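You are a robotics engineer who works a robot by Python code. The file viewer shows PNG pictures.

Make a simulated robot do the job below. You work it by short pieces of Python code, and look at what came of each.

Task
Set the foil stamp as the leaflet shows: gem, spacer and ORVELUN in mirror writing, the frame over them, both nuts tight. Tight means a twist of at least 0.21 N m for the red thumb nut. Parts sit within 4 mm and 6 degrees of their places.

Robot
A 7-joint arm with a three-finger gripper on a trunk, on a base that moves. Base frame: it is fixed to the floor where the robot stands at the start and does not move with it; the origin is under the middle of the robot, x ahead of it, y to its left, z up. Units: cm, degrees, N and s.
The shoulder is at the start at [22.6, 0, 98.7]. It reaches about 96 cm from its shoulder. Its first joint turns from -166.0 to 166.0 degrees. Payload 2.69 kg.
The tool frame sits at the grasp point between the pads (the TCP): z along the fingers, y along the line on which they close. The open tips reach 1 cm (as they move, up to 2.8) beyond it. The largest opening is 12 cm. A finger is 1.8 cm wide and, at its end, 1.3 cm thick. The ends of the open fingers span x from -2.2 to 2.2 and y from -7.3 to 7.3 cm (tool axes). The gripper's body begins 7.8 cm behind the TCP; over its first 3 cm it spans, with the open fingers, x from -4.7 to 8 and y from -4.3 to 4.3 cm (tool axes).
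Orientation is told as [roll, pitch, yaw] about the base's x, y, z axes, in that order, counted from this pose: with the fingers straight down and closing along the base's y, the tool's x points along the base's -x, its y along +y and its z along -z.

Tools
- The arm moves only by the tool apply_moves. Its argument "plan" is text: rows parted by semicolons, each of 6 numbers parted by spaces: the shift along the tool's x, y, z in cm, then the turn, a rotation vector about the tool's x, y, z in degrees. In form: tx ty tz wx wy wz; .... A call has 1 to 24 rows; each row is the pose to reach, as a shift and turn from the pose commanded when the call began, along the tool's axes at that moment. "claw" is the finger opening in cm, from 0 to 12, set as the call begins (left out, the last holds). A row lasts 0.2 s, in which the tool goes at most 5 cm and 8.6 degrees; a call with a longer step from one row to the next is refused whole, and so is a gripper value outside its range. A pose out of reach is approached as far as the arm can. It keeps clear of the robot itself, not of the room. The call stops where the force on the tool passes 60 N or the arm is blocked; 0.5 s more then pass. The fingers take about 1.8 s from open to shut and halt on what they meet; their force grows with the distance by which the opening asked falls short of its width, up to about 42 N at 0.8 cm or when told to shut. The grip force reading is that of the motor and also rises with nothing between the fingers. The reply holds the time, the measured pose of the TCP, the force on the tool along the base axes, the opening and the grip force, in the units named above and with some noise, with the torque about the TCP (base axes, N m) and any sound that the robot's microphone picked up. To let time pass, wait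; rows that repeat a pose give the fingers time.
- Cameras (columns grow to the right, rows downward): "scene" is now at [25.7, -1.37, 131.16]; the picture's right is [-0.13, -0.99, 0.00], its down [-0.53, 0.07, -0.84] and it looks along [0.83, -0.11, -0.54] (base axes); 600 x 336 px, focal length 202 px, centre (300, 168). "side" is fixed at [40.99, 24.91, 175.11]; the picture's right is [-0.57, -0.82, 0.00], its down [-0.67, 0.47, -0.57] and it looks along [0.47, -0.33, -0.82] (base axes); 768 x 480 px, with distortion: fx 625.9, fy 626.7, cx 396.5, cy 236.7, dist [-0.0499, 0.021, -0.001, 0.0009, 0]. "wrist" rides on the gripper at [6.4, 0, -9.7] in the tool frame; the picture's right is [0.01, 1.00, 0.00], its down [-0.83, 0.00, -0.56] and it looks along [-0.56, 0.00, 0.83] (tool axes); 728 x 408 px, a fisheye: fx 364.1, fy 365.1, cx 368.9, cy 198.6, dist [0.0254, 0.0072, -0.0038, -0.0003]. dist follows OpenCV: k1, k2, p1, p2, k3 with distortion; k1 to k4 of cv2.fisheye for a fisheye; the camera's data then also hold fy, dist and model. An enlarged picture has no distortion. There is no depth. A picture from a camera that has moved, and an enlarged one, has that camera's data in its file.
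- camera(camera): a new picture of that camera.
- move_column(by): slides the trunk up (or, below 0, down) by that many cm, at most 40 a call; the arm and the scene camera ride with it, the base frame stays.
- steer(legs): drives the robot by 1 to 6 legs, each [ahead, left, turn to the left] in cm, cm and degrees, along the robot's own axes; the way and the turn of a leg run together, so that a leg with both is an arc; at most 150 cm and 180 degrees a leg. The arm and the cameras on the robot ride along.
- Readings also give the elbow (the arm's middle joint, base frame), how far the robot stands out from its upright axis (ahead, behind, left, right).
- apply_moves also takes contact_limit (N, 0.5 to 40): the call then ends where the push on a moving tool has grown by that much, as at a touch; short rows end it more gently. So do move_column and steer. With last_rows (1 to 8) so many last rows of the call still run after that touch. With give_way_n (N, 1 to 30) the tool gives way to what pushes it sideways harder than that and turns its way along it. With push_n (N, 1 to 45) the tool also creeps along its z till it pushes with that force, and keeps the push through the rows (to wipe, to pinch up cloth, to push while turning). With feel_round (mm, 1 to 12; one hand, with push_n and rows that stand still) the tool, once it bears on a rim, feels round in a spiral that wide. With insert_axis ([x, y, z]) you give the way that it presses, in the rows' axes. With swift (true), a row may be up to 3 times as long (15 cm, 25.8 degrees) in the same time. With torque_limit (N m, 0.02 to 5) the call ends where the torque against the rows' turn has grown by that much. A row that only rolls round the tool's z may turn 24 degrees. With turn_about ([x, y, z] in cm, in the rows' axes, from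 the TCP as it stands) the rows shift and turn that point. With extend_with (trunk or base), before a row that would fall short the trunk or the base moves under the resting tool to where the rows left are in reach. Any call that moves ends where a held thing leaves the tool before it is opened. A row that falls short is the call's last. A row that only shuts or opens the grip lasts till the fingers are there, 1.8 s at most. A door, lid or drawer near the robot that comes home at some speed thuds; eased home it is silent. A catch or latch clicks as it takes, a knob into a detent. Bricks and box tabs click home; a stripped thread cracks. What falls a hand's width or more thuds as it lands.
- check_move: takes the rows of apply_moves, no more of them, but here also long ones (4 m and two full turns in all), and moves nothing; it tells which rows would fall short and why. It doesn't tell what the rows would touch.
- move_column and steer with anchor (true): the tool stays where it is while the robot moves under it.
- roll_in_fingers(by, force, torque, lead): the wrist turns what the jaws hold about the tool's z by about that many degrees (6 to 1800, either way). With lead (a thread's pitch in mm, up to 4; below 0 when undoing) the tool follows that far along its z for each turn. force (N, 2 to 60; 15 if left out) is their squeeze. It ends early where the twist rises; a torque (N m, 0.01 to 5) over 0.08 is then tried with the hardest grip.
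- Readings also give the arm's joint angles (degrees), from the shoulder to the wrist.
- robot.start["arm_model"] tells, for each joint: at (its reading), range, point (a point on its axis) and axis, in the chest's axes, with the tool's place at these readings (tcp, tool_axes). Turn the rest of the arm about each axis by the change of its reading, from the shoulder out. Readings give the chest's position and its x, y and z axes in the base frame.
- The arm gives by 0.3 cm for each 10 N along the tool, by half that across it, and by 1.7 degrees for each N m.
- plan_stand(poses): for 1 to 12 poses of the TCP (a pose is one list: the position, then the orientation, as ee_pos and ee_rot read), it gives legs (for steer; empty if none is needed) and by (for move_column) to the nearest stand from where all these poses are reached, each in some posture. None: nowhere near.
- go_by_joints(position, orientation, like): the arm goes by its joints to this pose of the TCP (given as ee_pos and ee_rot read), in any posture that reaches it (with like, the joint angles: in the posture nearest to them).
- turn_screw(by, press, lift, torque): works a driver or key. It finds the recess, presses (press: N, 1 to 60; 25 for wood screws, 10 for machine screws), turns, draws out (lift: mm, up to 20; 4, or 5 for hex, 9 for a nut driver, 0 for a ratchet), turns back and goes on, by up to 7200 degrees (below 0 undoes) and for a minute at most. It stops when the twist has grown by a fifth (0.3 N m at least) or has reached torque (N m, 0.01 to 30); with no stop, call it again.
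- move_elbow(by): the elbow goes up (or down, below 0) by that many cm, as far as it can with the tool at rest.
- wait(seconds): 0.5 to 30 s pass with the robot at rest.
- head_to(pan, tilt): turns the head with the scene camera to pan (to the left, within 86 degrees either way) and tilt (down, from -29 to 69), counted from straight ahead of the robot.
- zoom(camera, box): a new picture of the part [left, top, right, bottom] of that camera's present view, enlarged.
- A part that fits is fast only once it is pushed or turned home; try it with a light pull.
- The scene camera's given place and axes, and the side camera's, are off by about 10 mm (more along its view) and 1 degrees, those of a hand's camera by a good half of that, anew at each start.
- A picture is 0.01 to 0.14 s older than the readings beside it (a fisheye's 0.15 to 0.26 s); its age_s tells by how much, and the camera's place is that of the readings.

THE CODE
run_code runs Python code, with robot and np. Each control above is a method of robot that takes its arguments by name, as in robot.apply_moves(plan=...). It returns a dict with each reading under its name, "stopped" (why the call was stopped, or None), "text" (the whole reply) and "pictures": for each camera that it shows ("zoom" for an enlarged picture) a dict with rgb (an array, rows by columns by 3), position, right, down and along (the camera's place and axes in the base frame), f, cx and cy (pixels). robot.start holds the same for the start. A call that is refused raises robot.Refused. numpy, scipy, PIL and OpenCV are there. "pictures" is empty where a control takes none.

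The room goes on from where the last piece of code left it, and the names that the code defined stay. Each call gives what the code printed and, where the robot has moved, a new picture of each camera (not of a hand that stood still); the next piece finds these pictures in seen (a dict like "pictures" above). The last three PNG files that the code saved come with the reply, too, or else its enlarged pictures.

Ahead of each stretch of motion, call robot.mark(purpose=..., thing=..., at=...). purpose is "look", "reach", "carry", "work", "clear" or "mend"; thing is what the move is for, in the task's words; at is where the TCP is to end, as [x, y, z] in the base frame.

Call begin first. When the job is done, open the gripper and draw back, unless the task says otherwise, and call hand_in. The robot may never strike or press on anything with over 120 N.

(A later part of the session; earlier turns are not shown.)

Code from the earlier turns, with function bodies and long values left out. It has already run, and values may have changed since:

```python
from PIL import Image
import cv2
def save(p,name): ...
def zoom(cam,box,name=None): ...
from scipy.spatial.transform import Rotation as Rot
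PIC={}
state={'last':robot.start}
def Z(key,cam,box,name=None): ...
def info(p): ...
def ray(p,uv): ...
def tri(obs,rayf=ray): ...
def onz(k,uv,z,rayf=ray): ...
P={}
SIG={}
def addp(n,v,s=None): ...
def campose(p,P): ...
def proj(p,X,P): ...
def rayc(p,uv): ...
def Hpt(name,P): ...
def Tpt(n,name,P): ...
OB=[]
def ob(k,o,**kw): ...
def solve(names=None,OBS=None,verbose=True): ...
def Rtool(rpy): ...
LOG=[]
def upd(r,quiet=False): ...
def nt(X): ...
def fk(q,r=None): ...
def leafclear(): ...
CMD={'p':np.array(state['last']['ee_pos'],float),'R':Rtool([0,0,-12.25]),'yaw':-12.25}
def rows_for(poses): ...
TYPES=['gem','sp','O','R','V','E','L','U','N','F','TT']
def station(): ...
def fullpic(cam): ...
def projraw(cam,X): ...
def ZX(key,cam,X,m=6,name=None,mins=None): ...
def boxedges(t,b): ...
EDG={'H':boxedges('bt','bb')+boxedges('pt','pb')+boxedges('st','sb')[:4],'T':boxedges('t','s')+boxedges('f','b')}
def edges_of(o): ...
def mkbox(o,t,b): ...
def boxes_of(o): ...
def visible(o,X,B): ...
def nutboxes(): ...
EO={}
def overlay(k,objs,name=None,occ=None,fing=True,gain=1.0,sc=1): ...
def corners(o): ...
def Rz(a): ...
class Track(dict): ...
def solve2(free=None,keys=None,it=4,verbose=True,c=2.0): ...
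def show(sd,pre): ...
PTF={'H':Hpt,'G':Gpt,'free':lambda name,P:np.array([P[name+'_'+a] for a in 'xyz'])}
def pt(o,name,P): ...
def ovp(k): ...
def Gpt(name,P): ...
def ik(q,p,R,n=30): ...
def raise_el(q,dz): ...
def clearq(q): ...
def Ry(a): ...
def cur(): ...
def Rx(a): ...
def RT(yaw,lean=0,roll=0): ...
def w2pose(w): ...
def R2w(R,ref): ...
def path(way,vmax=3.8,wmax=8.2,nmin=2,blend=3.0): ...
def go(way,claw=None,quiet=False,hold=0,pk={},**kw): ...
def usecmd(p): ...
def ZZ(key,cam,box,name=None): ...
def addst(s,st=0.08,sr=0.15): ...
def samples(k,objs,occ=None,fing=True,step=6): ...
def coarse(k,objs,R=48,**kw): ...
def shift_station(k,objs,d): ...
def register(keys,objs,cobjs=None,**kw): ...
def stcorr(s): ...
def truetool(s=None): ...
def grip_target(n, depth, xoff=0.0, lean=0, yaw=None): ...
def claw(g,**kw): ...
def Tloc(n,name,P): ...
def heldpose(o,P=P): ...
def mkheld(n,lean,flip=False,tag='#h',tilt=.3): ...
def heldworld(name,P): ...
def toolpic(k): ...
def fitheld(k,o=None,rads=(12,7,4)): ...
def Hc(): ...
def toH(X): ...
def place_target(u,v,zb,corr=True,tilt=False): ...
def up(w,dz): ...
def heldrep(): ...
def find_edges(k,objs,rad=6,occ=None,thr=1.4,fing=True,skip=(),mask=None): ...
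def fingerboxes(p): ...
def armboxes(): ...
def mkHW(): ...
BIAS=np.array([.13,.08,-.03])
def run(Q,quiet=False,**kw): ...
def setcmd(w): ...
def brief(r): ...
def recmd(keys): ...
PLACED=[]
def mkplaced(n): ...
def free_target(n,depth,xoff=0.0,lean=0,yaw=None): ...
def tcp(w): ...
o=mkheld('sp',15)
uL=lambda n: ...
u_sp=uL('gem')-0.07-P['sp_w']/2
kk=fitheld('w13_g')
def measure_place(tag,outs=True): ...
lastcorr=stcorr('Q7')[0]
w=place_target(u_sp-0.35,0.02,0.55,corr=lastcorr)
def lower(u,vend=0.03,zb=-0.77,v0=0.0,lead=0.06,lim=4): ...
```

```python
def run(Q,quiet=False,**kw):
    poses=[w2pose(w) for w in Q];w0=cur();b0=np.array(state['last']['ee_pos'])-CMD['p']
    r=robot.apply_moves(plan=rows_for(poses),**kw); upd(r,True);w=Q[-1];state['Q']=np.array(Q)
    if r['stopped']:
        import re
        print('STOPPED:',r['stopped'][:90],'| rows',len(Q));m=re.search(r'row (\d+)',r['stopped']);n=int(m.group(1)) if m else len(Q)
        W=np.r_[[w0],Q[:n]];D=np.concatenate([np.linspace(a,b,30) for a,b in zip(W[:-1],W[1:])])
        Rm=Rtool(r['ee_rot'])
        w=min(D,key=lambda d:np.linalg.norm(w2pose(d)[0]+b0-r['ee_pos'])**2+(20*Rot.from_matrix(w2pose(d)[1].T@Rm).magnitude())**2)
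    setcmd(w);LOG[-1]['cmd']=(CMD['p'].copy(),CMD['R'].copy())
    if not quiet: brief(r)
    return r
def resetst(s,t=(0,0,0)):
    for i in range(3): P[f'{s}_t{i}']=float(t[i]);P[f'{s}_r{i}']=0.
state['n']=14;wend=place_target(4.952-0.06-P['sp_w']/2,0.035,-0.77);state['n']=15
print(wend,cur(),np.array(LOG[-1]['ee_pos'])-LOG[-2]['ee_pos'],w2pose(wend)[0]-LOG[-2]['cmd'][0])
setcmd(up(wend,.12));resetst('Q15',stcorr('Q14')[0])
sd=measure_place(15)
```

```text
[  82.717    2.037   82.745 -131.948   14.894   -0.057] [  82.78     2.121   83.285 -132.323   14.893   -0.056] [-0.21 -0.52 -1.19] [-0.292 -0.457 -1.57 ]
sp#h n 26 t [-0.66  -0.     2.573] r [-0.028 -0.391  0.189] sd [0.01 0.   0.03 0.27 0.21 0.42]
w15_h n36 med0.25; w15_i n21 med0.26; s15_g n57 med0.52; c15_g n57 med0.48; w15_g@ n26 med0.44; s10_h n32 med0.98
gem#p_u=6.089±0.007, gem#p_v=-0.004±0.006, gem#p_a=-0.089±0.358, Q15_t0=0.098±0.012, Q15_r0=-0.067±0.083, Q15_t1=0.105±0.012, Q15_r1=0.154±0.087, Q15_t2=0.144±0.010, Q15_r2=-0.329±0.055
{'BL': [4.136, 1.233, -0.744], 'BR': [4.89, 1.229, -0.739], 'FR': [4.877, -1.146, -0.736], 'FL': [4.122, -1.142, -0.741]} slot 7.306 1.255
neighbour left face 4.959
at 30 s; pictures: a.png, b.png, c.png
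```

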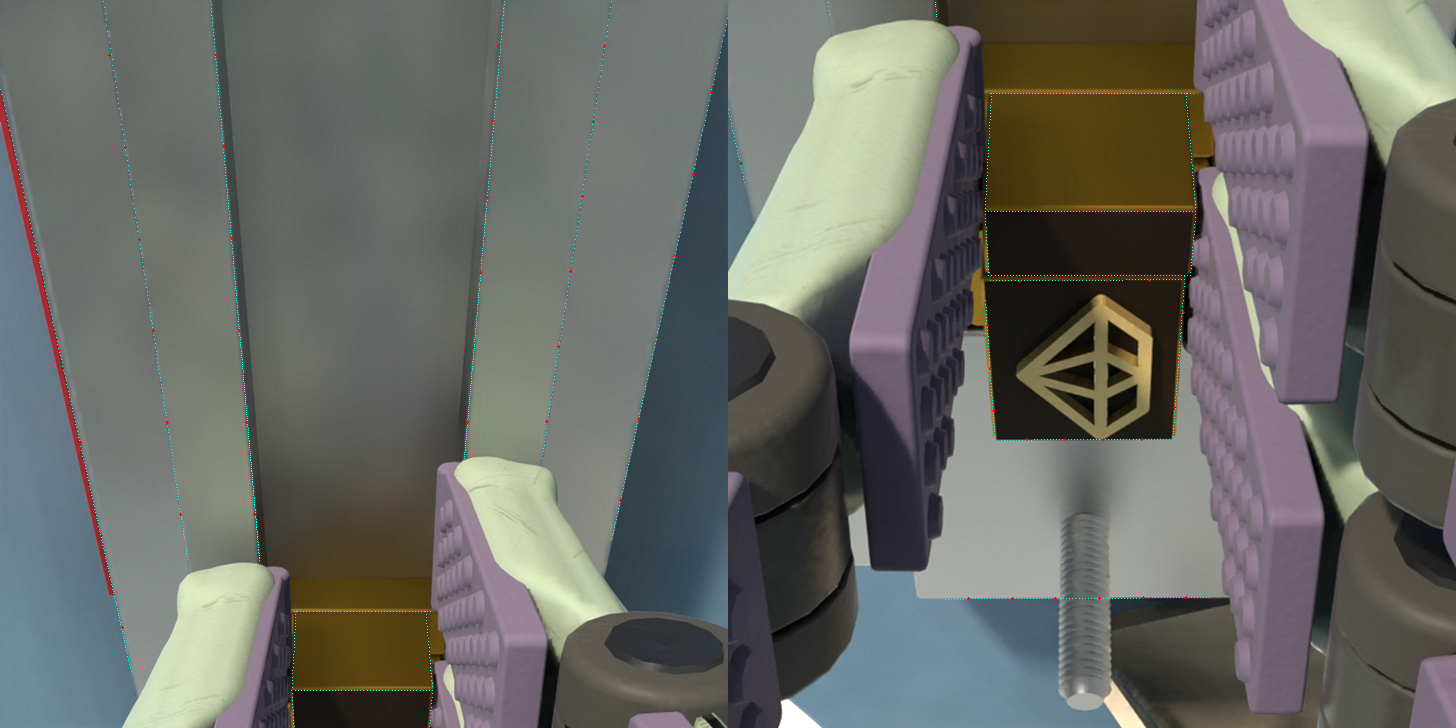

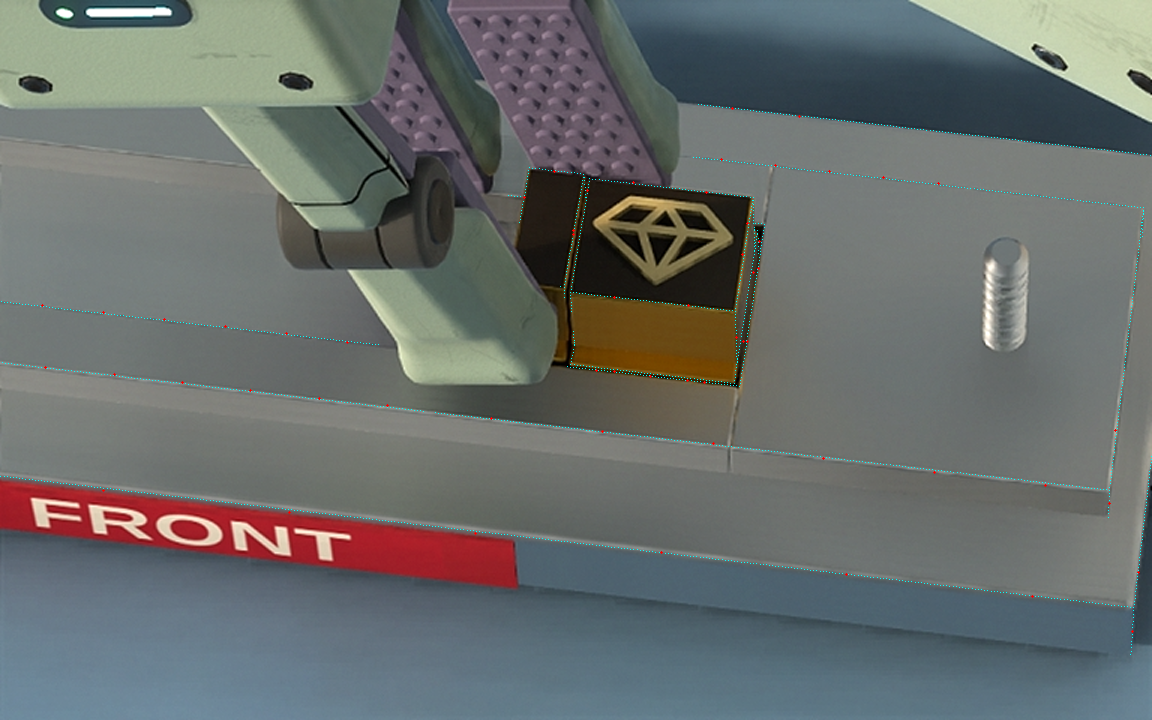

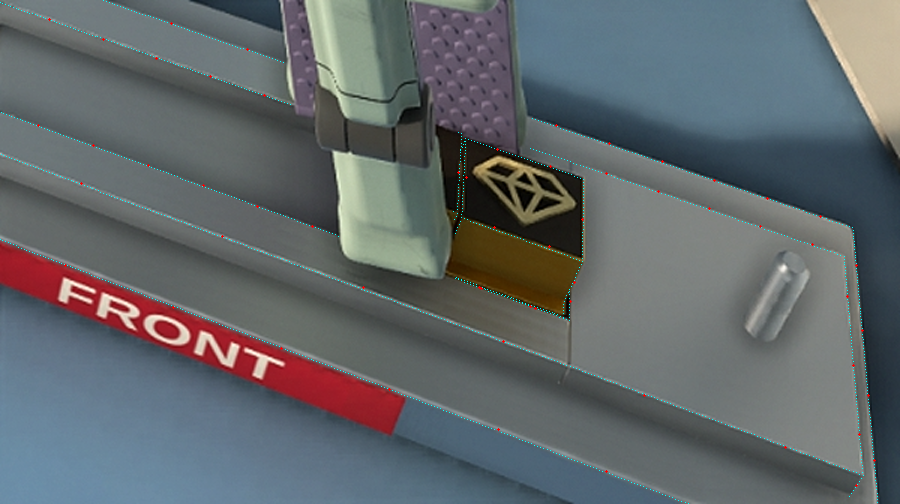

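```python
a,b=pt('free','frL',P),pt('free','frR',P);m=(a+b)/2
for n,v in dict(K_x=m[0],K_y=m[1],K_z=m[2],K_a=np.degrees(np.arctan2(*(b-a)[[1,0]])),K_pl=12.5,K_pw=2.17,K_sl=7.45,K_sw=1.0,K_h=.8,K_st=10.8).items(): addp(n,v)
def Floc(name,P):
    k,c=name.split('_'); sx=-1 if 'L' in c else 1; sy=-1 if 'F' in c else 1
    l={'pt':(P['K_pl'],P['K_pw'],0),'pb':(P['K_pl'],P['K_pw'],-P['K_h']),'st':(P['K_sl'],P['K_sw'],0),'sb':(P['K_sl'],P['K_sw'],-P['K_h']),'ut':(P['K_st'],0,0),'ub':(P['K_st'],0,-P['K_h'])}[k]
    return np.array(l)*[sx,sy,1]
PTF['FRM']=lambda name,P:np.array([P['K_x'],P['K_y'],P['K_z']])+Rz(P['K_a'])@Floc(name,P)
EDG['FRM']=boxedges('pt','pb')+boxedges('st','sb')[:4]+boxedges('pb','pt')[:4]+boxedges('sb','st')[:4]
for o_ in list(OB):
    if o_[1]=='free' and o_[2] in('frL','frR'): OB.append((o_[0],'FRM','ut_'+o_[2][2],o_[3]))
ob('s0_tray','FRM',pt_BL=(125,138),pt_FL=(133,193),pt_BR=(550,51),pt_FR=(565,103),st_BL=(216,134),st_FL=(222,161),st_BR=(470,81),st_FR=(476,107),pb_FL=(138,202))
solve2(free=lambda n:n.startswith('K_'),verbose=False)
for rad in(6,4):
    for k in['s0_tray','w2_fr','w4_fr','w6_fr','w10_fr']: find_edges(k,['FRM'],rad=rad,occ=TYPES)
    sd=solve2(free=lambda n:n.startswith('K_'),verbose=False)
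show(sd,['K_']);print(P['T_z']+P['T_h'])
Image.fromarray(np.hstack([overlay('w2_fr',['FRM'],gain=1.5),overlay('w6_fr',['FRM'],gain=1.5)])).save('a.png')
def room(w,g,skip):
    p,R=w2pose(np.r_[w,np.zeros(6-len(w))]);F=[]
    for xc,sg in((0,-1),(1.3,1),(-1.3,1)):
        F+=[(xc+x,sg*(g/2+y),z) for x in np.linspace(-.9,.9,10) for y in np.linspace(0,1.3,7) for z in np.linspace(.8,2.82,8)]
    F=p+np.array(F)@R.T;out={}
    for o_ in [t for t in TYPES if t+'#p' not in PLACED]+['FRM','nut1','nut2']:
        if o_ in skip: continue
        if o_.startswith('nut'):
            c=pt('free',o_,P);d=np.hypot(np.maximum(np.linalg.norm(F[:,:2]-c[:2],axis=1)-1.45,0),np.maximum(F[:,2]-c[2],0)).min()
        else: d=min(np.linalg.norm(F-(a+np.clip((F-a)@np.linalg.inv(M).T,0,1)@M.T),axis=1).min() for a,M in boxes_of(o_))
        if d<1.3: out[o_]=round(float(d),2)
    return out
for n in ['O','R','V','E','L','U','N']:
    for dy in(0,180):
        print(n,round(P[n+'_a']+dy),'lean',room(free_target(n,.7,0,15,P[n+'_a']+dy),2.6,[n]),'upright',room(free_target(n,1.0,0,0,P[n+'_a']+dy),2.6,[n]))
```

```text
Traceback (most recent call last):
  File "code41", line 15, in <module>
    for k in['s0_tray','w2_fr','w4_fr','w6_fr','w10_fr']: find_edges(k,['FRM'],rad=rad,occ=TYPES)
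                                                          ~~~~~~~~~~^^^^^^^^^^^^^^^^^^^^^^^^^^^^^
  File "code31", line 4, in find_edges
    B=sum([boxes_of(x) for x in set(list(objs)+list(occ or []))],[])+(fingerboxes(p) if fing else [])+nutboxes()+p.get('occb',[])
                                                                      ~~~~~~~~~~~^^^
  File "code31", line 30, in fingerboxes
    pc,R=p['cmd'] if np.any(p['ee_pos']) else (np.zeros(3),np.eye(3));g=p.get('gap',12)/2;B=[]
         ~^^^^^^^
KeyError: 'cmd'
at 30 s; pictures: none, as the robot has not moved
```

```python
for k,p in PIC.items():
    if 'cmd' not in p and 'ee_pos' in p: p['cmd']=(p['ee_pos'],Rtool(p['ee_rot']))
for rad in(6,4):
    for k in['s0_tray','w2_fr','w4_fr','w6_fr','w10_fr']: find_edges(k,['FRM'],rad=rad,occ=TYPES)
    sd=solve2(free=lambda n:n.startswith('K_'),verbose=False)
show(sd,['K_']);print(P['T_z']+P['T_h'])
Image.fromarray(np.hstack([overlay('w2_fr',['FRM'],gain=1.5),overlay('w6_fr',['FRM'],gain=1.5)])).save('a.png')
def room(w,g,skip):
    p,R=w2pose(np.r_[w,np.zeros(6-len(w))]);F=[]
    for xc,sg in((0,-1),(1.3,1),(-1.3,1)):
        F+=[(xc+x,sg*(g/2+y),z) for x in np.linspace(-.9,.9,10) for y in np.linspace(0,1.3,7) for z in np.linspace(.8,2.82,8)]
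    F=p+np.array(F)@R.T;out={}
    for o_ in [t for t in TYPES if t+'#p' not in PLACED]+['FRM','nut1','nut2']:
        if o_ in skip: continue
        if o_.startswith('nut'):
            c=pt('free',o_,P);d=np.hypot(np.maximum(np.linalg.norm(F[:,:2]-c[:2],axis=1)-1.45,0),np.maximum(F[:,2]-c[2],0)).min()
        else: d=min(np.linalg.norm(F-(a+np.clip((F-a)@np.linalg.inv(M).T,0,1)@M.T),axis=1).min() for a,M in boxes_of(o_))
        if d<1.3: out[o_]=round(float(d),2)
    return out
for n in ['O','R','V','E','L','U','N']:
    for dy in(0,180):
        print(n,round(P[n+'_a']+dy),'lean',room(free_target(n,.7,0,15,P[n+'_a']+dy),2.6,[n]),'upright',room(free_target(n,1.0,0,0,P[n+'_a']+dy),2.6,[n]))
```

```text
K_x=113.918±0.014, K_y=-0.145±0.014, K_z=82.119±0.013, K_a=-109.094±0.042, K_pl=12.384±0.019, K_pw=2.104±0.005, K_sl=7.381±0.015, K_sw=1.010±0.004, K_h=0.720±0.006, K_st=10.808±0.037
82.84684738937437
O -71 lean {'FRM': 0.59} upright {'FRM': 0.04}
O 109 lean {'FRM': 1.21} upright {'FRM': 1.28}
R -94 lean {'U': 0.86, 'nut1': 1.25} upright {'U': 0.86, 'nut1': 1.01}
R 86 lean {'U': 0.85, 'nut1': 0.45} upright {'U': 0.85, 'nut1': 0.5}
V 177 lean {'F': 1.04} upright {'F': 1.04}
V 357 lean {'F': 1.04} upright {'F': 1.04}
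E 7 lean {} upright {}
E 187 lean {'N': 1.21} upright {}
L 67 lean {'TT': 0.43} upright {'TT': 0.66}
L 247 lean {'TT': 0.0} upright {'TT': 0.0}
U -22 lean {'TT': 0.57} upright {'TT': 0.5}
U 158 lean {'R': 0.77} upright {'R': 0.67}
N -126 lean {} upright {}
N 54 lean {'E': 0.58, 'nut2': 0.87} upright {'E': 0.78, 'nut2': 0.53}
at 30 s; pictures: a.png
```

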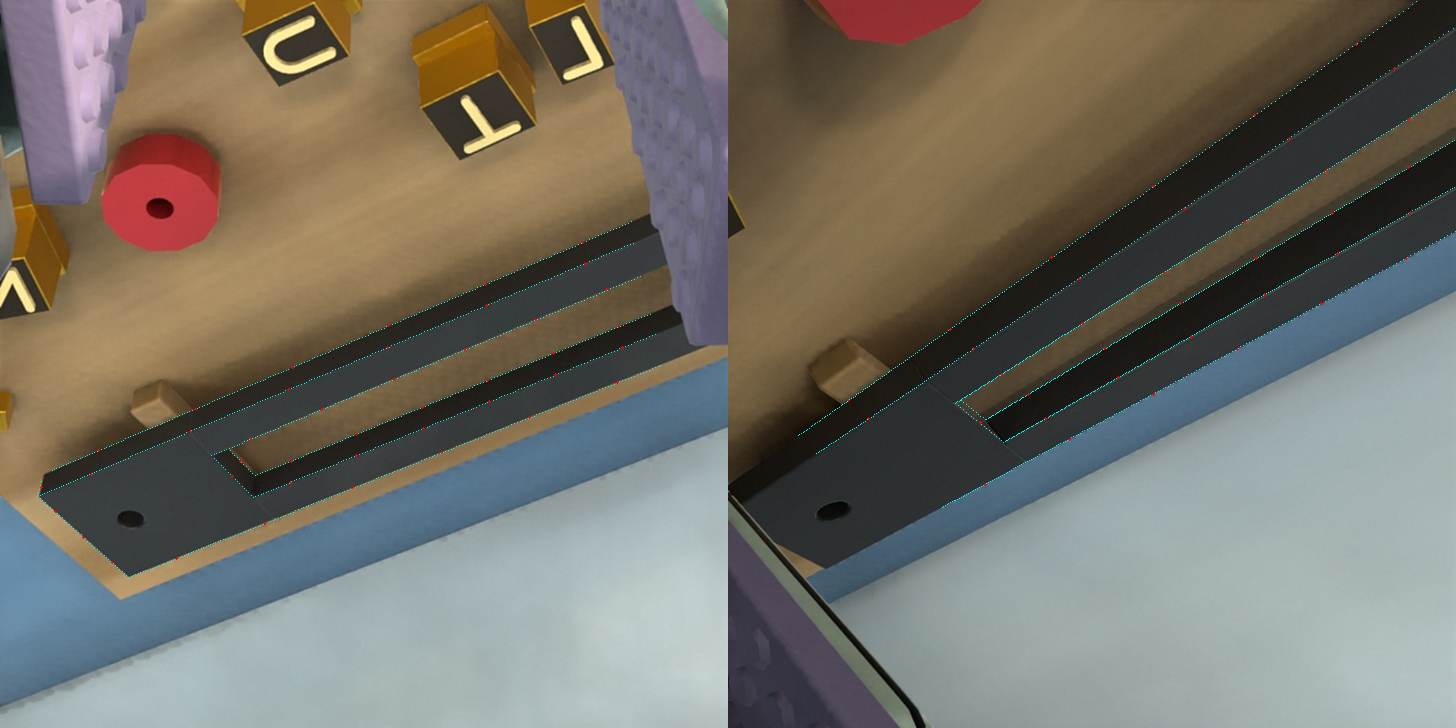

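```python
w_=cur();w_[3]=-132.32;setcmd(w_);P['Q15_r2']+=0.372
for k in ['w15_h','w15_i','s15_g','c15_g']: EO[k]=[]
STP={'Q15':CMD['p'].copy()};state['lastst']='Q15'
def station():
    s='Q%d'%state['n']
    if s+'_t0' not in P:
        addst(s,.1,.15);l=state['lastst'];near=np.linalg.norm(STP[l]-CMD['p'])<6
        for i in range(3):
            for a in 'tr':
                v=P[f'{l}_{a}{i}']*(1 if near else .7);addp(f'{s}_{a}{i}',v,{'t':.06 if near else .1,'r':.08 if near else .15}[a])
        if state['last']['stopped']: SIG[s+'_t2']=(P[s+'_t2'],.3)
        STP[s]=CMD['p'].copy();state['lastst']=s
    return s
NAME={'sp':'spacer','gem':'gem'}
def nm(n): return NAME.get(n,'letter '+n)
def rowpic(tag,name=None):
    X=np.concatenate([corners(o_) for o_ in PLACED[-5:]]);k=f's{tag}_row';ZX(k,'side',X,14);PIC[k]['occb']=armboxes()
    for rad in(4,3):
        find_edges(k,['H']+PLACED,rad=rad);solve2(free=lambda n:n.startswith(tuple(o_+'_u' for o_ in PLACED[-1:])),keys=[k],it=2,verbose=False)
    state['rowkeys']=[k]
    if name: overlay(k,['H']+PLACED,name,sc=1.5,gain=1.3)
def release_and_reach(prev,n,xoff,yaw=None,lean=15,depth=.72,via=None):
    mkplaced(prev);print('placed',prev,P[prev+'#p_u'],P[prev+'#p_v'])
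    robot.mark(purpose='clear',thing=nm(prev),at=tcp(up(cur(),6)))
    r=claw(2.6,quiet=True)
    w=free_target(n,depth,xoff,lean,yaw)
    robot.mark(purpose='reach',thing=nm(n),at=tcp(w))
    r=go([up(cur(),6)]+(via or [])+[up(w,7),up(w,2.6)],pk=dict(blend=3))
    if r['stopped']: return
    t=state['n'];k=f'w{t}_t';ZX(k,'wrist',corners(n),22);s=register([k],[n])
    sd=solve2(free=lambda x:x.startswith((s+'_',n+'_')),verbose=False,it=3);show(sd,[s+'_',n+'_'])
    overlay(k,[n],'a.png',gain=1.5);rowpic(t,'b.png');print('row',P[prev+'#p_u'])
    state['pick']=(n,depth,xoff,lean,None if yaw is None else P[n+'_a']+180*round((yaw-P[n+'_a'])/180))
    return len(EO[k])
release_and_reach('sp','O',-0.03)
```

```text
placed sp 4.506390962966443 0.04806701604031325
t 33.7 ee [113.16, 14.38, 87.7] [-0.1, -15.0, -71.2] err [0.16 0.02 0.3 ] F [0.7, -0.6, 1.0] M [0.02, 0.04, 0.0] gap 2.58 gf 0.0
  q [51.4, 107.2, -86.4, 102.5, -86.4, 95.0, -70.1] el [81.21, -0.18, 109.83] {'upper': 14.8, 'fore': 14.8, 'hand': 38.9} {}
O_x=113.110±0.013, O_y=13.568±0.009, O_a=-70.870±0.251, O_w=1.865±0.018, Q17_t0=0.173±0.019, Q17_r0=0.083±0.128, Q17_t1=-0.195±0.033, Q17_r1=0.050±0.119, Q17_t2=0.308±0.048, Q17_r2=0.017±0.145
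row 4.506390962966443
at 34 s; pictures: scene, wrist, side, a.png, b.png
```

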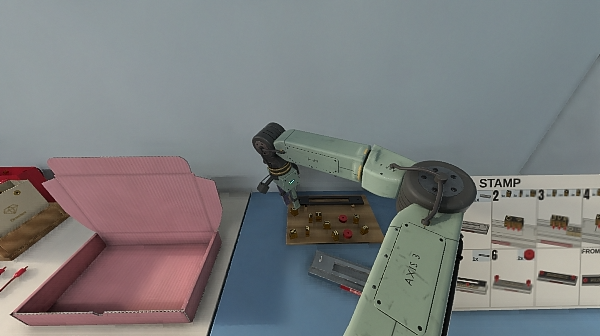

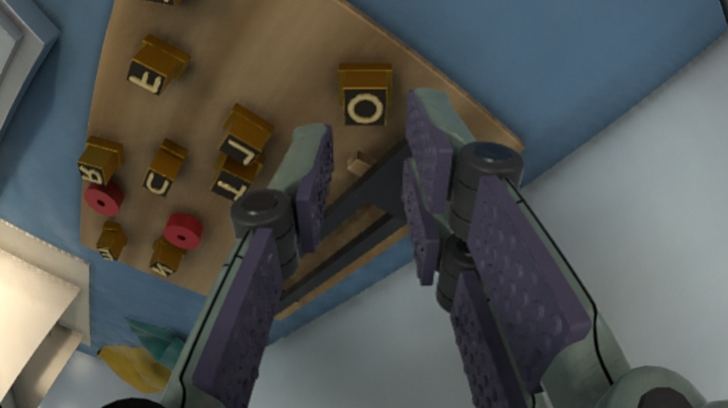

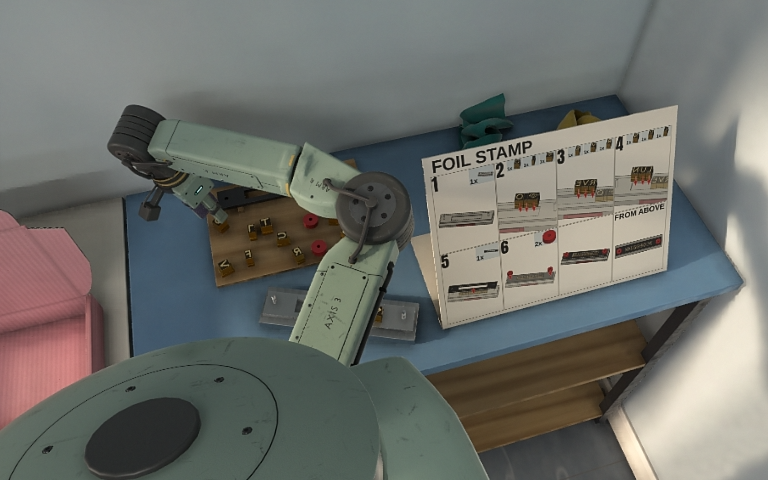

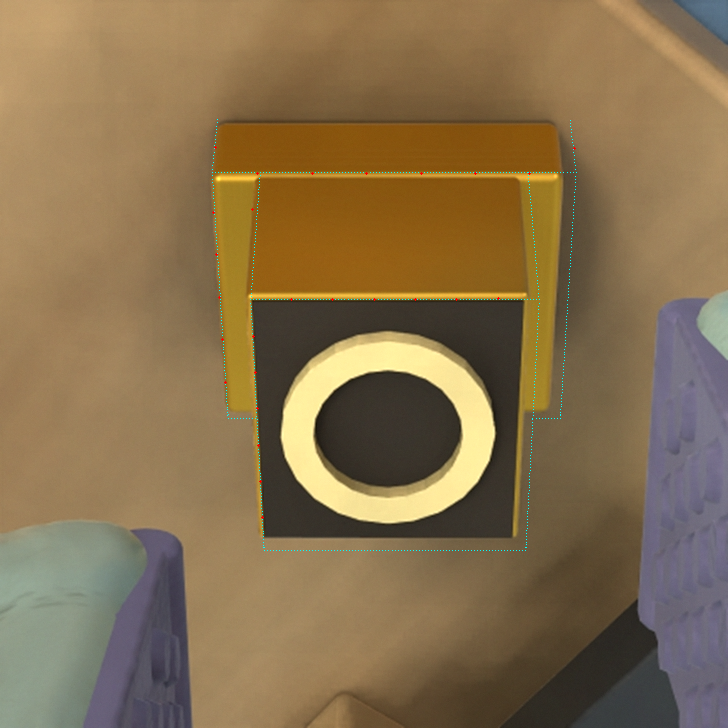

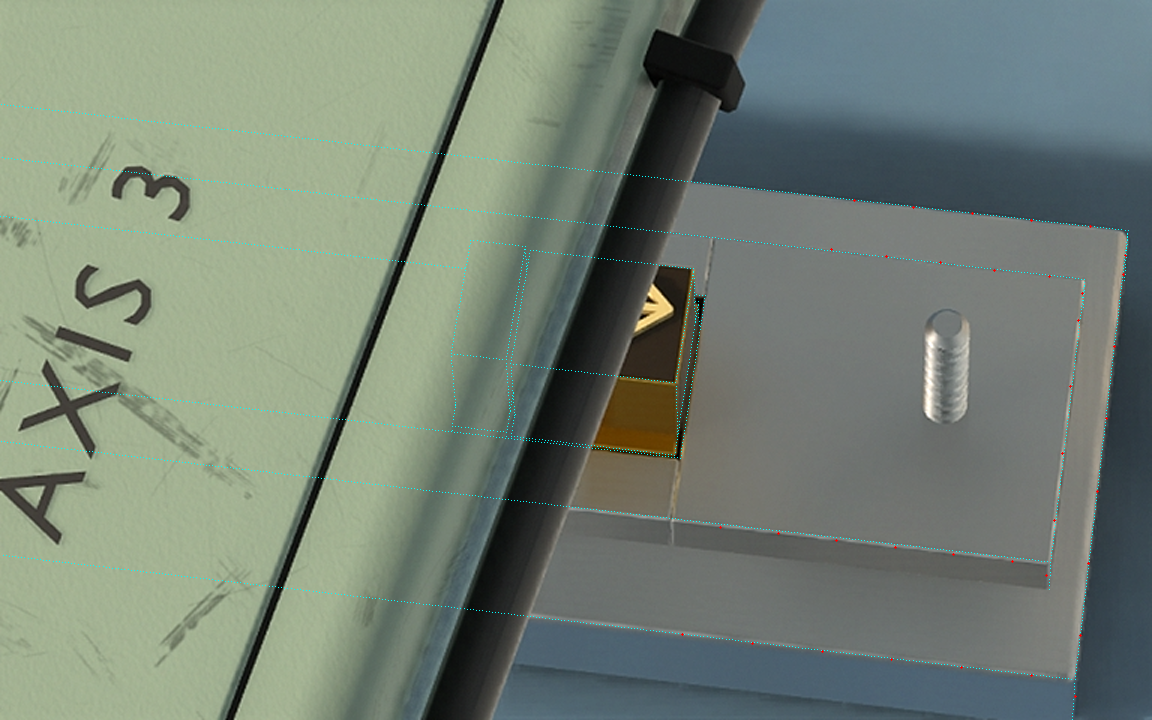

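```python
s=station()
for i in range(3): SIG[f'{s}_t{i}']=(P[f'{s}_t{i}'],.5)
ZZ('w17_w','wrist',[65,20,290,285]);ZX('w17_t2','wrist',corners('O'),22)
print(PIC['w17_t2']['age_s'],PIC['w17_t2']['f'],PIC['w17_t2']['given']['position']-PIC['w17_t2']['position'])
resetst(s,(.16,.02,.3))
Image.fromarray(np.hstack([overlay('w17_t2',['O'],gain=1.5),overlay('w17_w',TYPES[2:],gain=1.5)])).save('b.png')
EO['w17_t']=[]
for rad in(16,10,6,4):
    find_edges('w17_t2',['O'],rad=rad);find_edges('w17_w',TYPES[2:],rad=min(rad,7))
    sd=solve2(free=lambda x:x.startswith(s+'_'),keys=['w17_t2','w17_w'],verbose=False,c=rad);show(sd,[s+'_'])
Image.fromarray(np.hstack([overlay('w17_t2',['O'],gain=1.5),overlay('w17_w',TYPES[2:],gain=1.5)])).save('a.png')
```

```text
0.224 2238.3 [0.348 0.091 0.198]
Q17_t0=0.063±0.008, Q17_r0=-0.387±0.075, Q17_t1=0.164±0.009, Q17_r1=-0.417±0.069, Q17_t2=0.433±0.009, Q17_r2=0.314±0.028
Q17_t0=0.025±0.009, Q17_r0=-0.489±0.068, Q17_t1=0.238±0.009, Q17_r1=-0.557±0.070, Q17_t2=0.544±0.010, Q17_r2=0.248±0.029
Q17_t0=0.023±0.009, Q17_r0=-0.521±0.065, Q17_t1=0.274±0.009, Q17_r1=-0.438±0.070, Q17_t2=0.622±0.010, Q17_r2=0.142±0.026
Q17_t0=0.031±0.009, Q17_r0=-0.549±0.067, Q17_t1=0.269±0.009, Q17_r1=-0.369±0.071, Q17_t2=0.641±0.011, Q17_r2=0.067±0.026
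at 34 s; pictures: b.png, a.png
```

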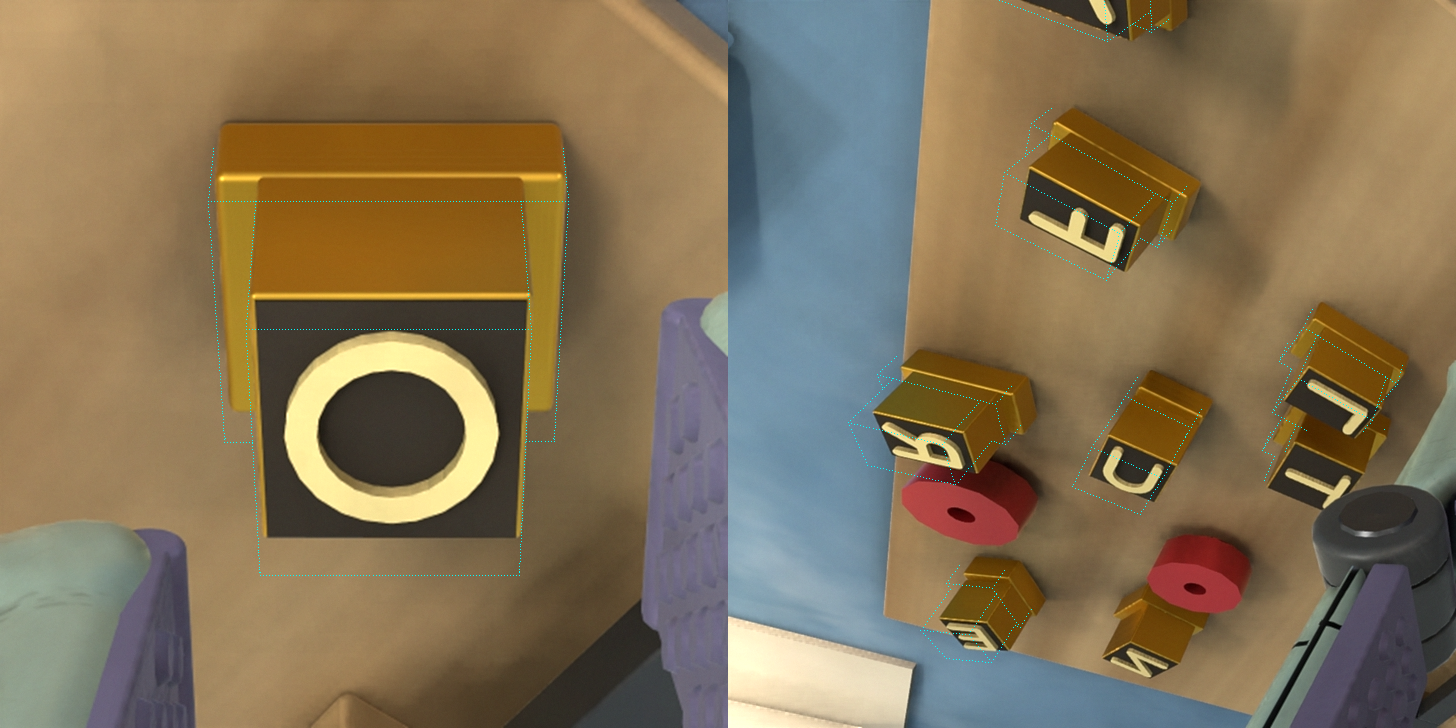

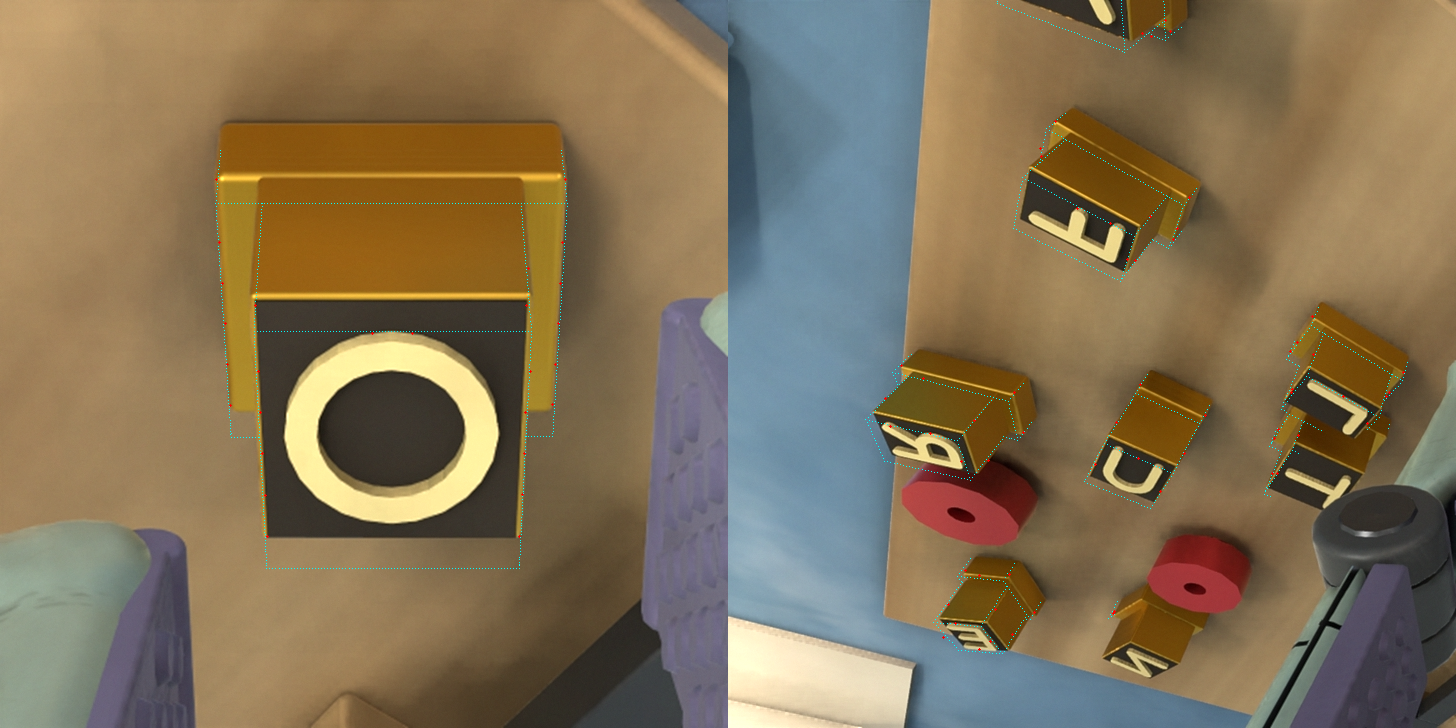

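```python
def coarse(k,objs,R=48,score=False,**kw):
    U,N=samples(k,objs,**kw);p=PIC[k]
    if 'gx' not in p:
        im=cv2.GaussianBlur(np.log(np.asarray(p['rgb'],np.float32)+15),(0,0),2.2);p['gx']=cv2.Sobel(im,cv2.CV_32F,1,0);p['gy']=cv2.Sobel(im,cv2.CV_32F,0,1)
    gx,gy=p['gx'],p['gy'];h,w=gx.shape[:2];D=np.stack(np.meshgrid(np.arange(-R,R+1,2),np.arange(-R,R+1,2)),-1).reshape(-1,2)
    if len(U)>350: i=np.linspace(0,len(U)-1,350).astype(int);U,N=U[i],N[i]
    u=np.clip((U[None,:,0]+D[:,:1]).astype(int),0,w-1);v=np.clip((U[None,:,1]+D[:,1:]).astype(int),0,h-1)
    S=np.sqrt(np.linalg.norm(gx[v,u]*N[None,:,:1]+gy[v,u]*N[None,:,1:],axis=2)).mean(1);i=S.argmax()
    return (S[i],D[i].astype(float)) if score else D[i].astype(float)
def register(keys,objs,cobjs=None,dzs=(-.3,0,.3,.6),**kw):
    s=PIC[keys[0]]['st'];z0=P[s+'_t2'];res=[]
    for dz in dzs:
        P[s+'_t2']=z0+dz;res.append((*coarse(keys[0],cobjs or objs,R=56,score=True,**kw),dz))
    _,d,dz=max(res,key=lambda x:x[0]);P[s+'_t2']=z0+dz;shift_station(keys[0],cobjs or objs,d)
    for i in range(3): SIG[f'{s}_t{i}']=(P[f'{s}_t{i}'],.25)
    for k in keys: PIC[k]['sig']=1.5
    for rad in (9,6,4):
        for k in keys: find_edges(k,objs,rad=rad,**kw)
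        solve2(free=lambda n:n.startswith(s+'_'),keys=keys,it=3,verbose=False,c=rad/2)
    return s
resetst(s,(.16,.02,.3));register(['w17_t2','w17_w'],TYPES[2:],['O']);print(stcorr(s))
Image.fromarray(np.hstack([overlay('w17_t2',['O'],gain=1.5),overlay('w17_w',TYPES[2:],gain=1.5)])).save('a.png')
def padov(k,sc=2):
    im=cv2.resize(np.clip(np.asarray(PIC[k]['rgb'])*1.5,0,255).astype(np.uint8),None,fx=sc,fy=sc,interpolation=cv2.INTER_CUBIC);g=state['last']['finger_gap']/2
    for (p,R),col in((truetool(),(0,255,255)),((np.array(state['last']['ee_pos'])-BIAS,CMD['R']),(255,0,0))):
        for xc,sg in((0,-1),(1.3,1),(-1.3,1)):
            uv=proj(PIC[k],p+np.array([(xc+.85,sg*g,1.8),(xc+.85,sg*g,2.8),(xc-.85,sg*g,2.8),(xc-.85,sg*g,1.8)])@R.T,P)*sc
            cv2.polylines(im,[uv.astype(np.int32)],False,col,1)
    return im
X=cur()[:3]+np.array([[2,2,1],[-2,-2,-1],[2,-2,0],[-2,2,0]])
ZX('c17','scene',X,2,mins=10);Image.fromarray(padov('c17')).save('b.png')
```

```text
(array([0.104, 0.143, 0.893]), array([ 0.044,  0.026, -0.201]))
at 34 s; pictures: a.png, b.png
```

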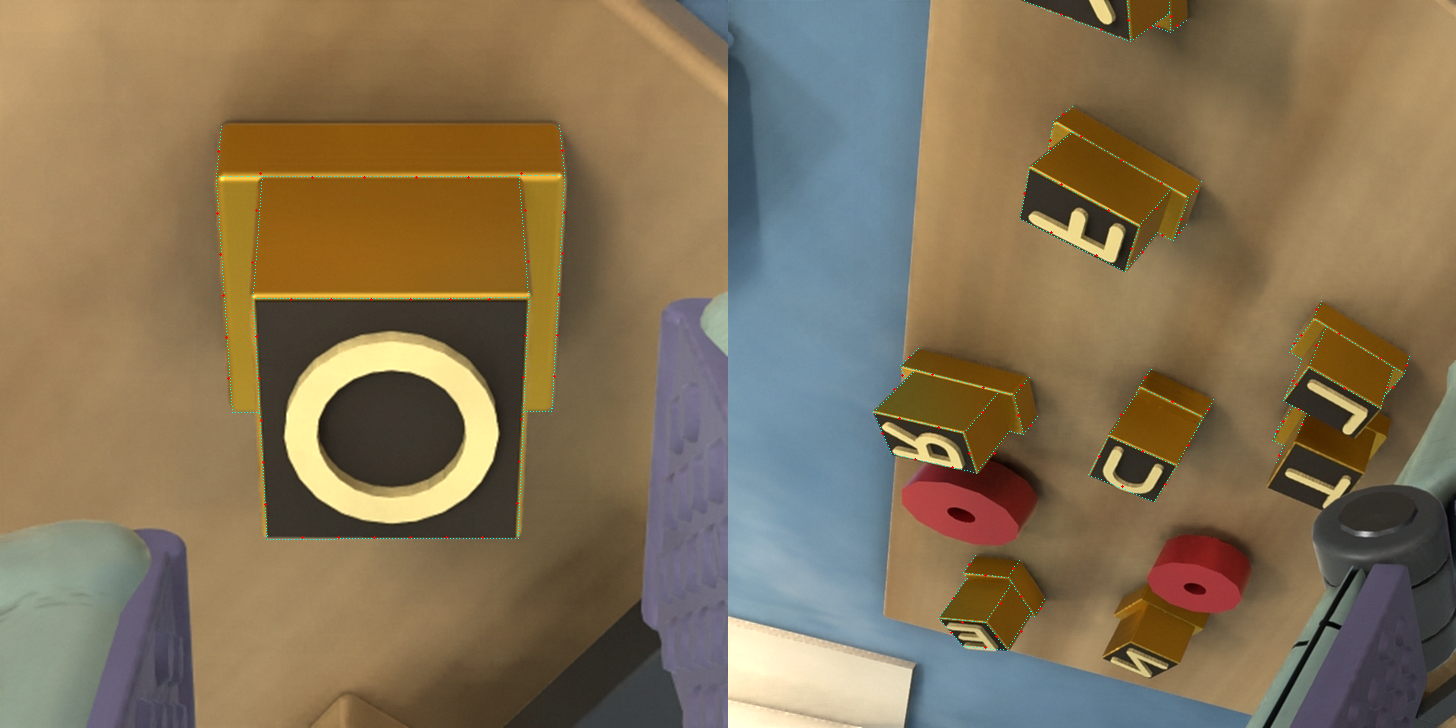

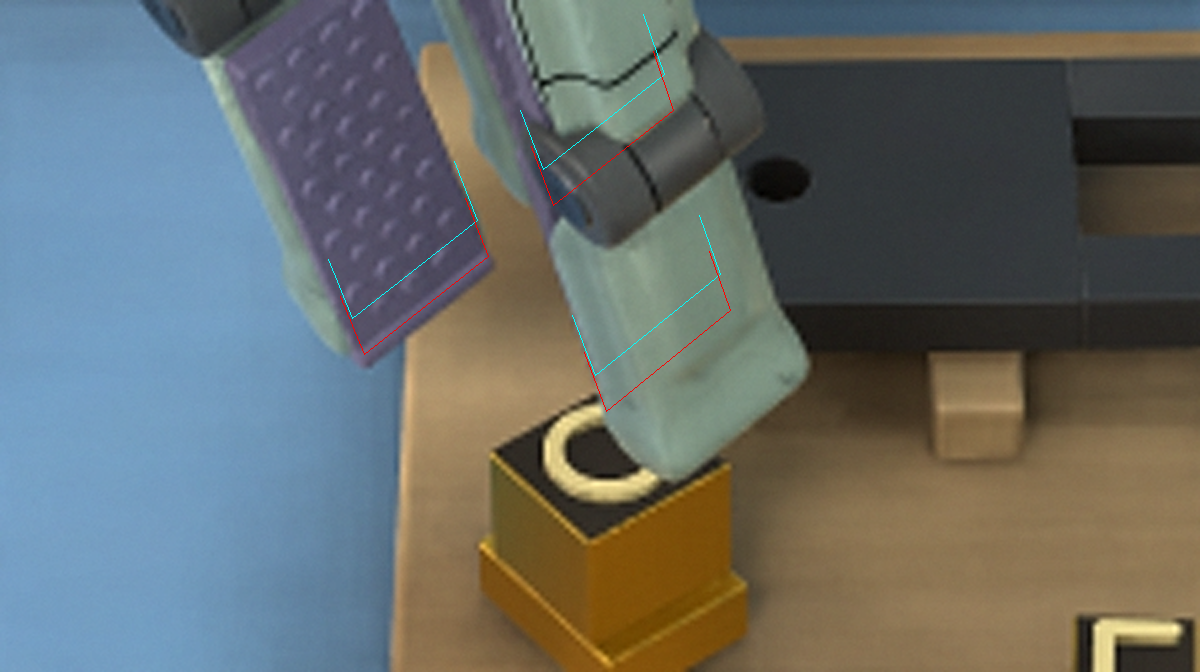

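```python
def path(way,vmax=3.8,wmax=8.2,nmin=3,blend=3.0,tail=(.004,.09,.33,.68)):
    W=np.array([cur()]+[np.r_[np.array(w,float),np.zeros(6-len(w))] for w in way])
    pts=[W[0]]
    for i in range(1,len(W)-1):
        a,b=W[i-1]-W[i],W[i+1]-W[i]; la,lb=np.linalg.norm(a[:3]),np.linalg.norm(b[:3])
        A=W[i]+a*min(.5,blend/max(la,1e-6));B=W[i]+b*min(.5,blend/max(lb,1e-6))
        for t in np.linspace(0,1,12): pts.append((1-t)**2*A+2*t*(1-t)*W[i]+t*t*B)
    pts.append(W[-1]);pts=np.array(pts);d=np.diff(pts,axis=0)
    s=np.r_[0,np.cumsum(np.maximum(np.linalg.norm(d[:,:3],axis=1)/vmax,np.linalg.norm(d[:,3:],axis=1)/wmax)+1e-9)]
    n=nmin
    while True:
        v=np.minimum(np.minimum(1,(np.arange(n)+.7)/2.2),np.r_[tail,np.ones(n)][:n][::-1])
        if v.sum()>=s[-1]: break
        n+=1
    ss=np.cumsum(v)/v.sum()*s[-1]
    return np.array([np.interp(ss,s,pts[:,j]) for j in range(6)]).T
def rebase(t,dyaw=0):
    global BIAS
    w=cur();w[:3]+=t;w[3]+=dyaw;setcmd(w);state['n']+=1;s='Q%d'%state['n'];addst(s,.05,.1);STP[s]=CMD['p'].copy();state['lastst']=s
sd=solve2(verbose=False,it=3);show(sd,['O_','Q17','T_','H_z','H_fl'])
rebase(np.r_[stcorr('Q17')[0][:2],0.15],-0.1)
def descend_grip_carry(gapn=0.065,via=None,flip=False):
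    n,depth,xoff,lean,yaw=state['pick']
    w=grip_target(n,depth,xoff,lean,yaw)
    r=go([up(w,1.4),w],pk=dict(vmax=.9,blend=.7,tail=(.3,.7)),contact_limit=6,quiet=True)
    if r['stopped']: brief(r);return
    station();r=claw(1.52)
    if not(1.7<r['finger_gap']<1.9 and r['finger_force']>5): print('bad grip');return
    state['y0']=-0.01;o=mkheld(n,lean,flip);prev=PLACED[-1][:-2]
    u=uL(prev)-gapn-P[n+'_w']/2
    w=place_target(u-0.22,0.0,0.55,corr=stcorr(station())[0]*.7)
    robot.mark(purpose='carry',thing=nm(n),at=tcp(place_target(u,0,-.74,corr=False)))
    r=go([up(cur(),6.3)]+(via or [])+[up(w,3.8),w],pk=dict(vmax=3.2,blend=2.3))
    if r['stopped']: return
    measure_place(state['n'])
descend_grip_carry()
```

```text
H_z=82.300±0.044, T_z=80.553±0.045, T_h=2.264±0.016, T_d=1.749±0.003, T_fd=2.379±0.005, T_fh=0.717±0.016, O_x=113.085±0.045, O_y=13.566±0.039, O_a=-71.093±0.203, O_w=1.851±0.007, H_fl=-0.752±0.020, Q17_t0=0.088±0.044, Q17_r0=0.027±0.089, Q17_t1=0.129±0.039, Q17_r1=0.041±0.090, Q17_t2=0.844±0.039, Q17_r2=-0.177±0.063
t 36.3 ee [112.87, 14.27, 84.95] [-0.1, -15.0, -71.2] err [-0.1  -0.09  0.18] F [-0.2, 0.2, 0.1] M [-0.04, 0.01, 0.0] gap 1.78 gf 12.1
  q [51.5, 105.4, -88.7, 104.0, -88.6, 93.0, -68.8] el [81.22, -0.38, 108.46] {'upper': 14.0, 'fore': 14.0, 'hand': 39.2} {'mean force': [-0.04, -0.03, 0.45]}
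t 39.8 ee [84.03, 3.34, 87.27] [0.0, -15.1, -131.7] err [-0.03 -0.19  0.2 ] F [0.1, 0.3, -1.9] M [-0.02, 0.01, 0.02] gap 1.78 gf 11.5
  q [98.8, 108.8, -76.8, 133.7, -73.7, 99.9, -24.6] el [53.8, -3.67, 111.22] {'upper': 32.4, 'fore': 20.0, 'hand': 13.9} {}
O#h n 28 t [-0.05  -0.003  2.584] r [-0.347 -0.02  -0.087] sd [0.01 0.   0.02 0.23 0.17 0.31]
w21_h n37 med0.47; w21_i n14 med0.80; s21_g n71 med0.52; c21_g n65 med0.48; w21_g@ n28 med0.37; s17_row n36 med0.55
sp#p_u=4.503±0.010, sp#p_v=0.022±0.011, sp#p_a=1.281±0.766, Q21_t0=0.122±0.014, Q21_r0=0.334±0.088, Q21_t1=-0.035±0.015, Q21_r1=-0.242±0.095, Q21_t2=0.169±0.012, Q21_r2=0.018±0.049
{'BL': [1.887, 1.298, 0.659], 'BR': [3.737, 1.295, 0.648], 'FR': [3.733, -1.084, 0.666], 'FL': [1.883, -1.081, 0.677]} slot 7.307 1.253
neighbour left face 4.126
at 40 s; pictures: scene, wrist, side, a.png, b.png, c.png
```

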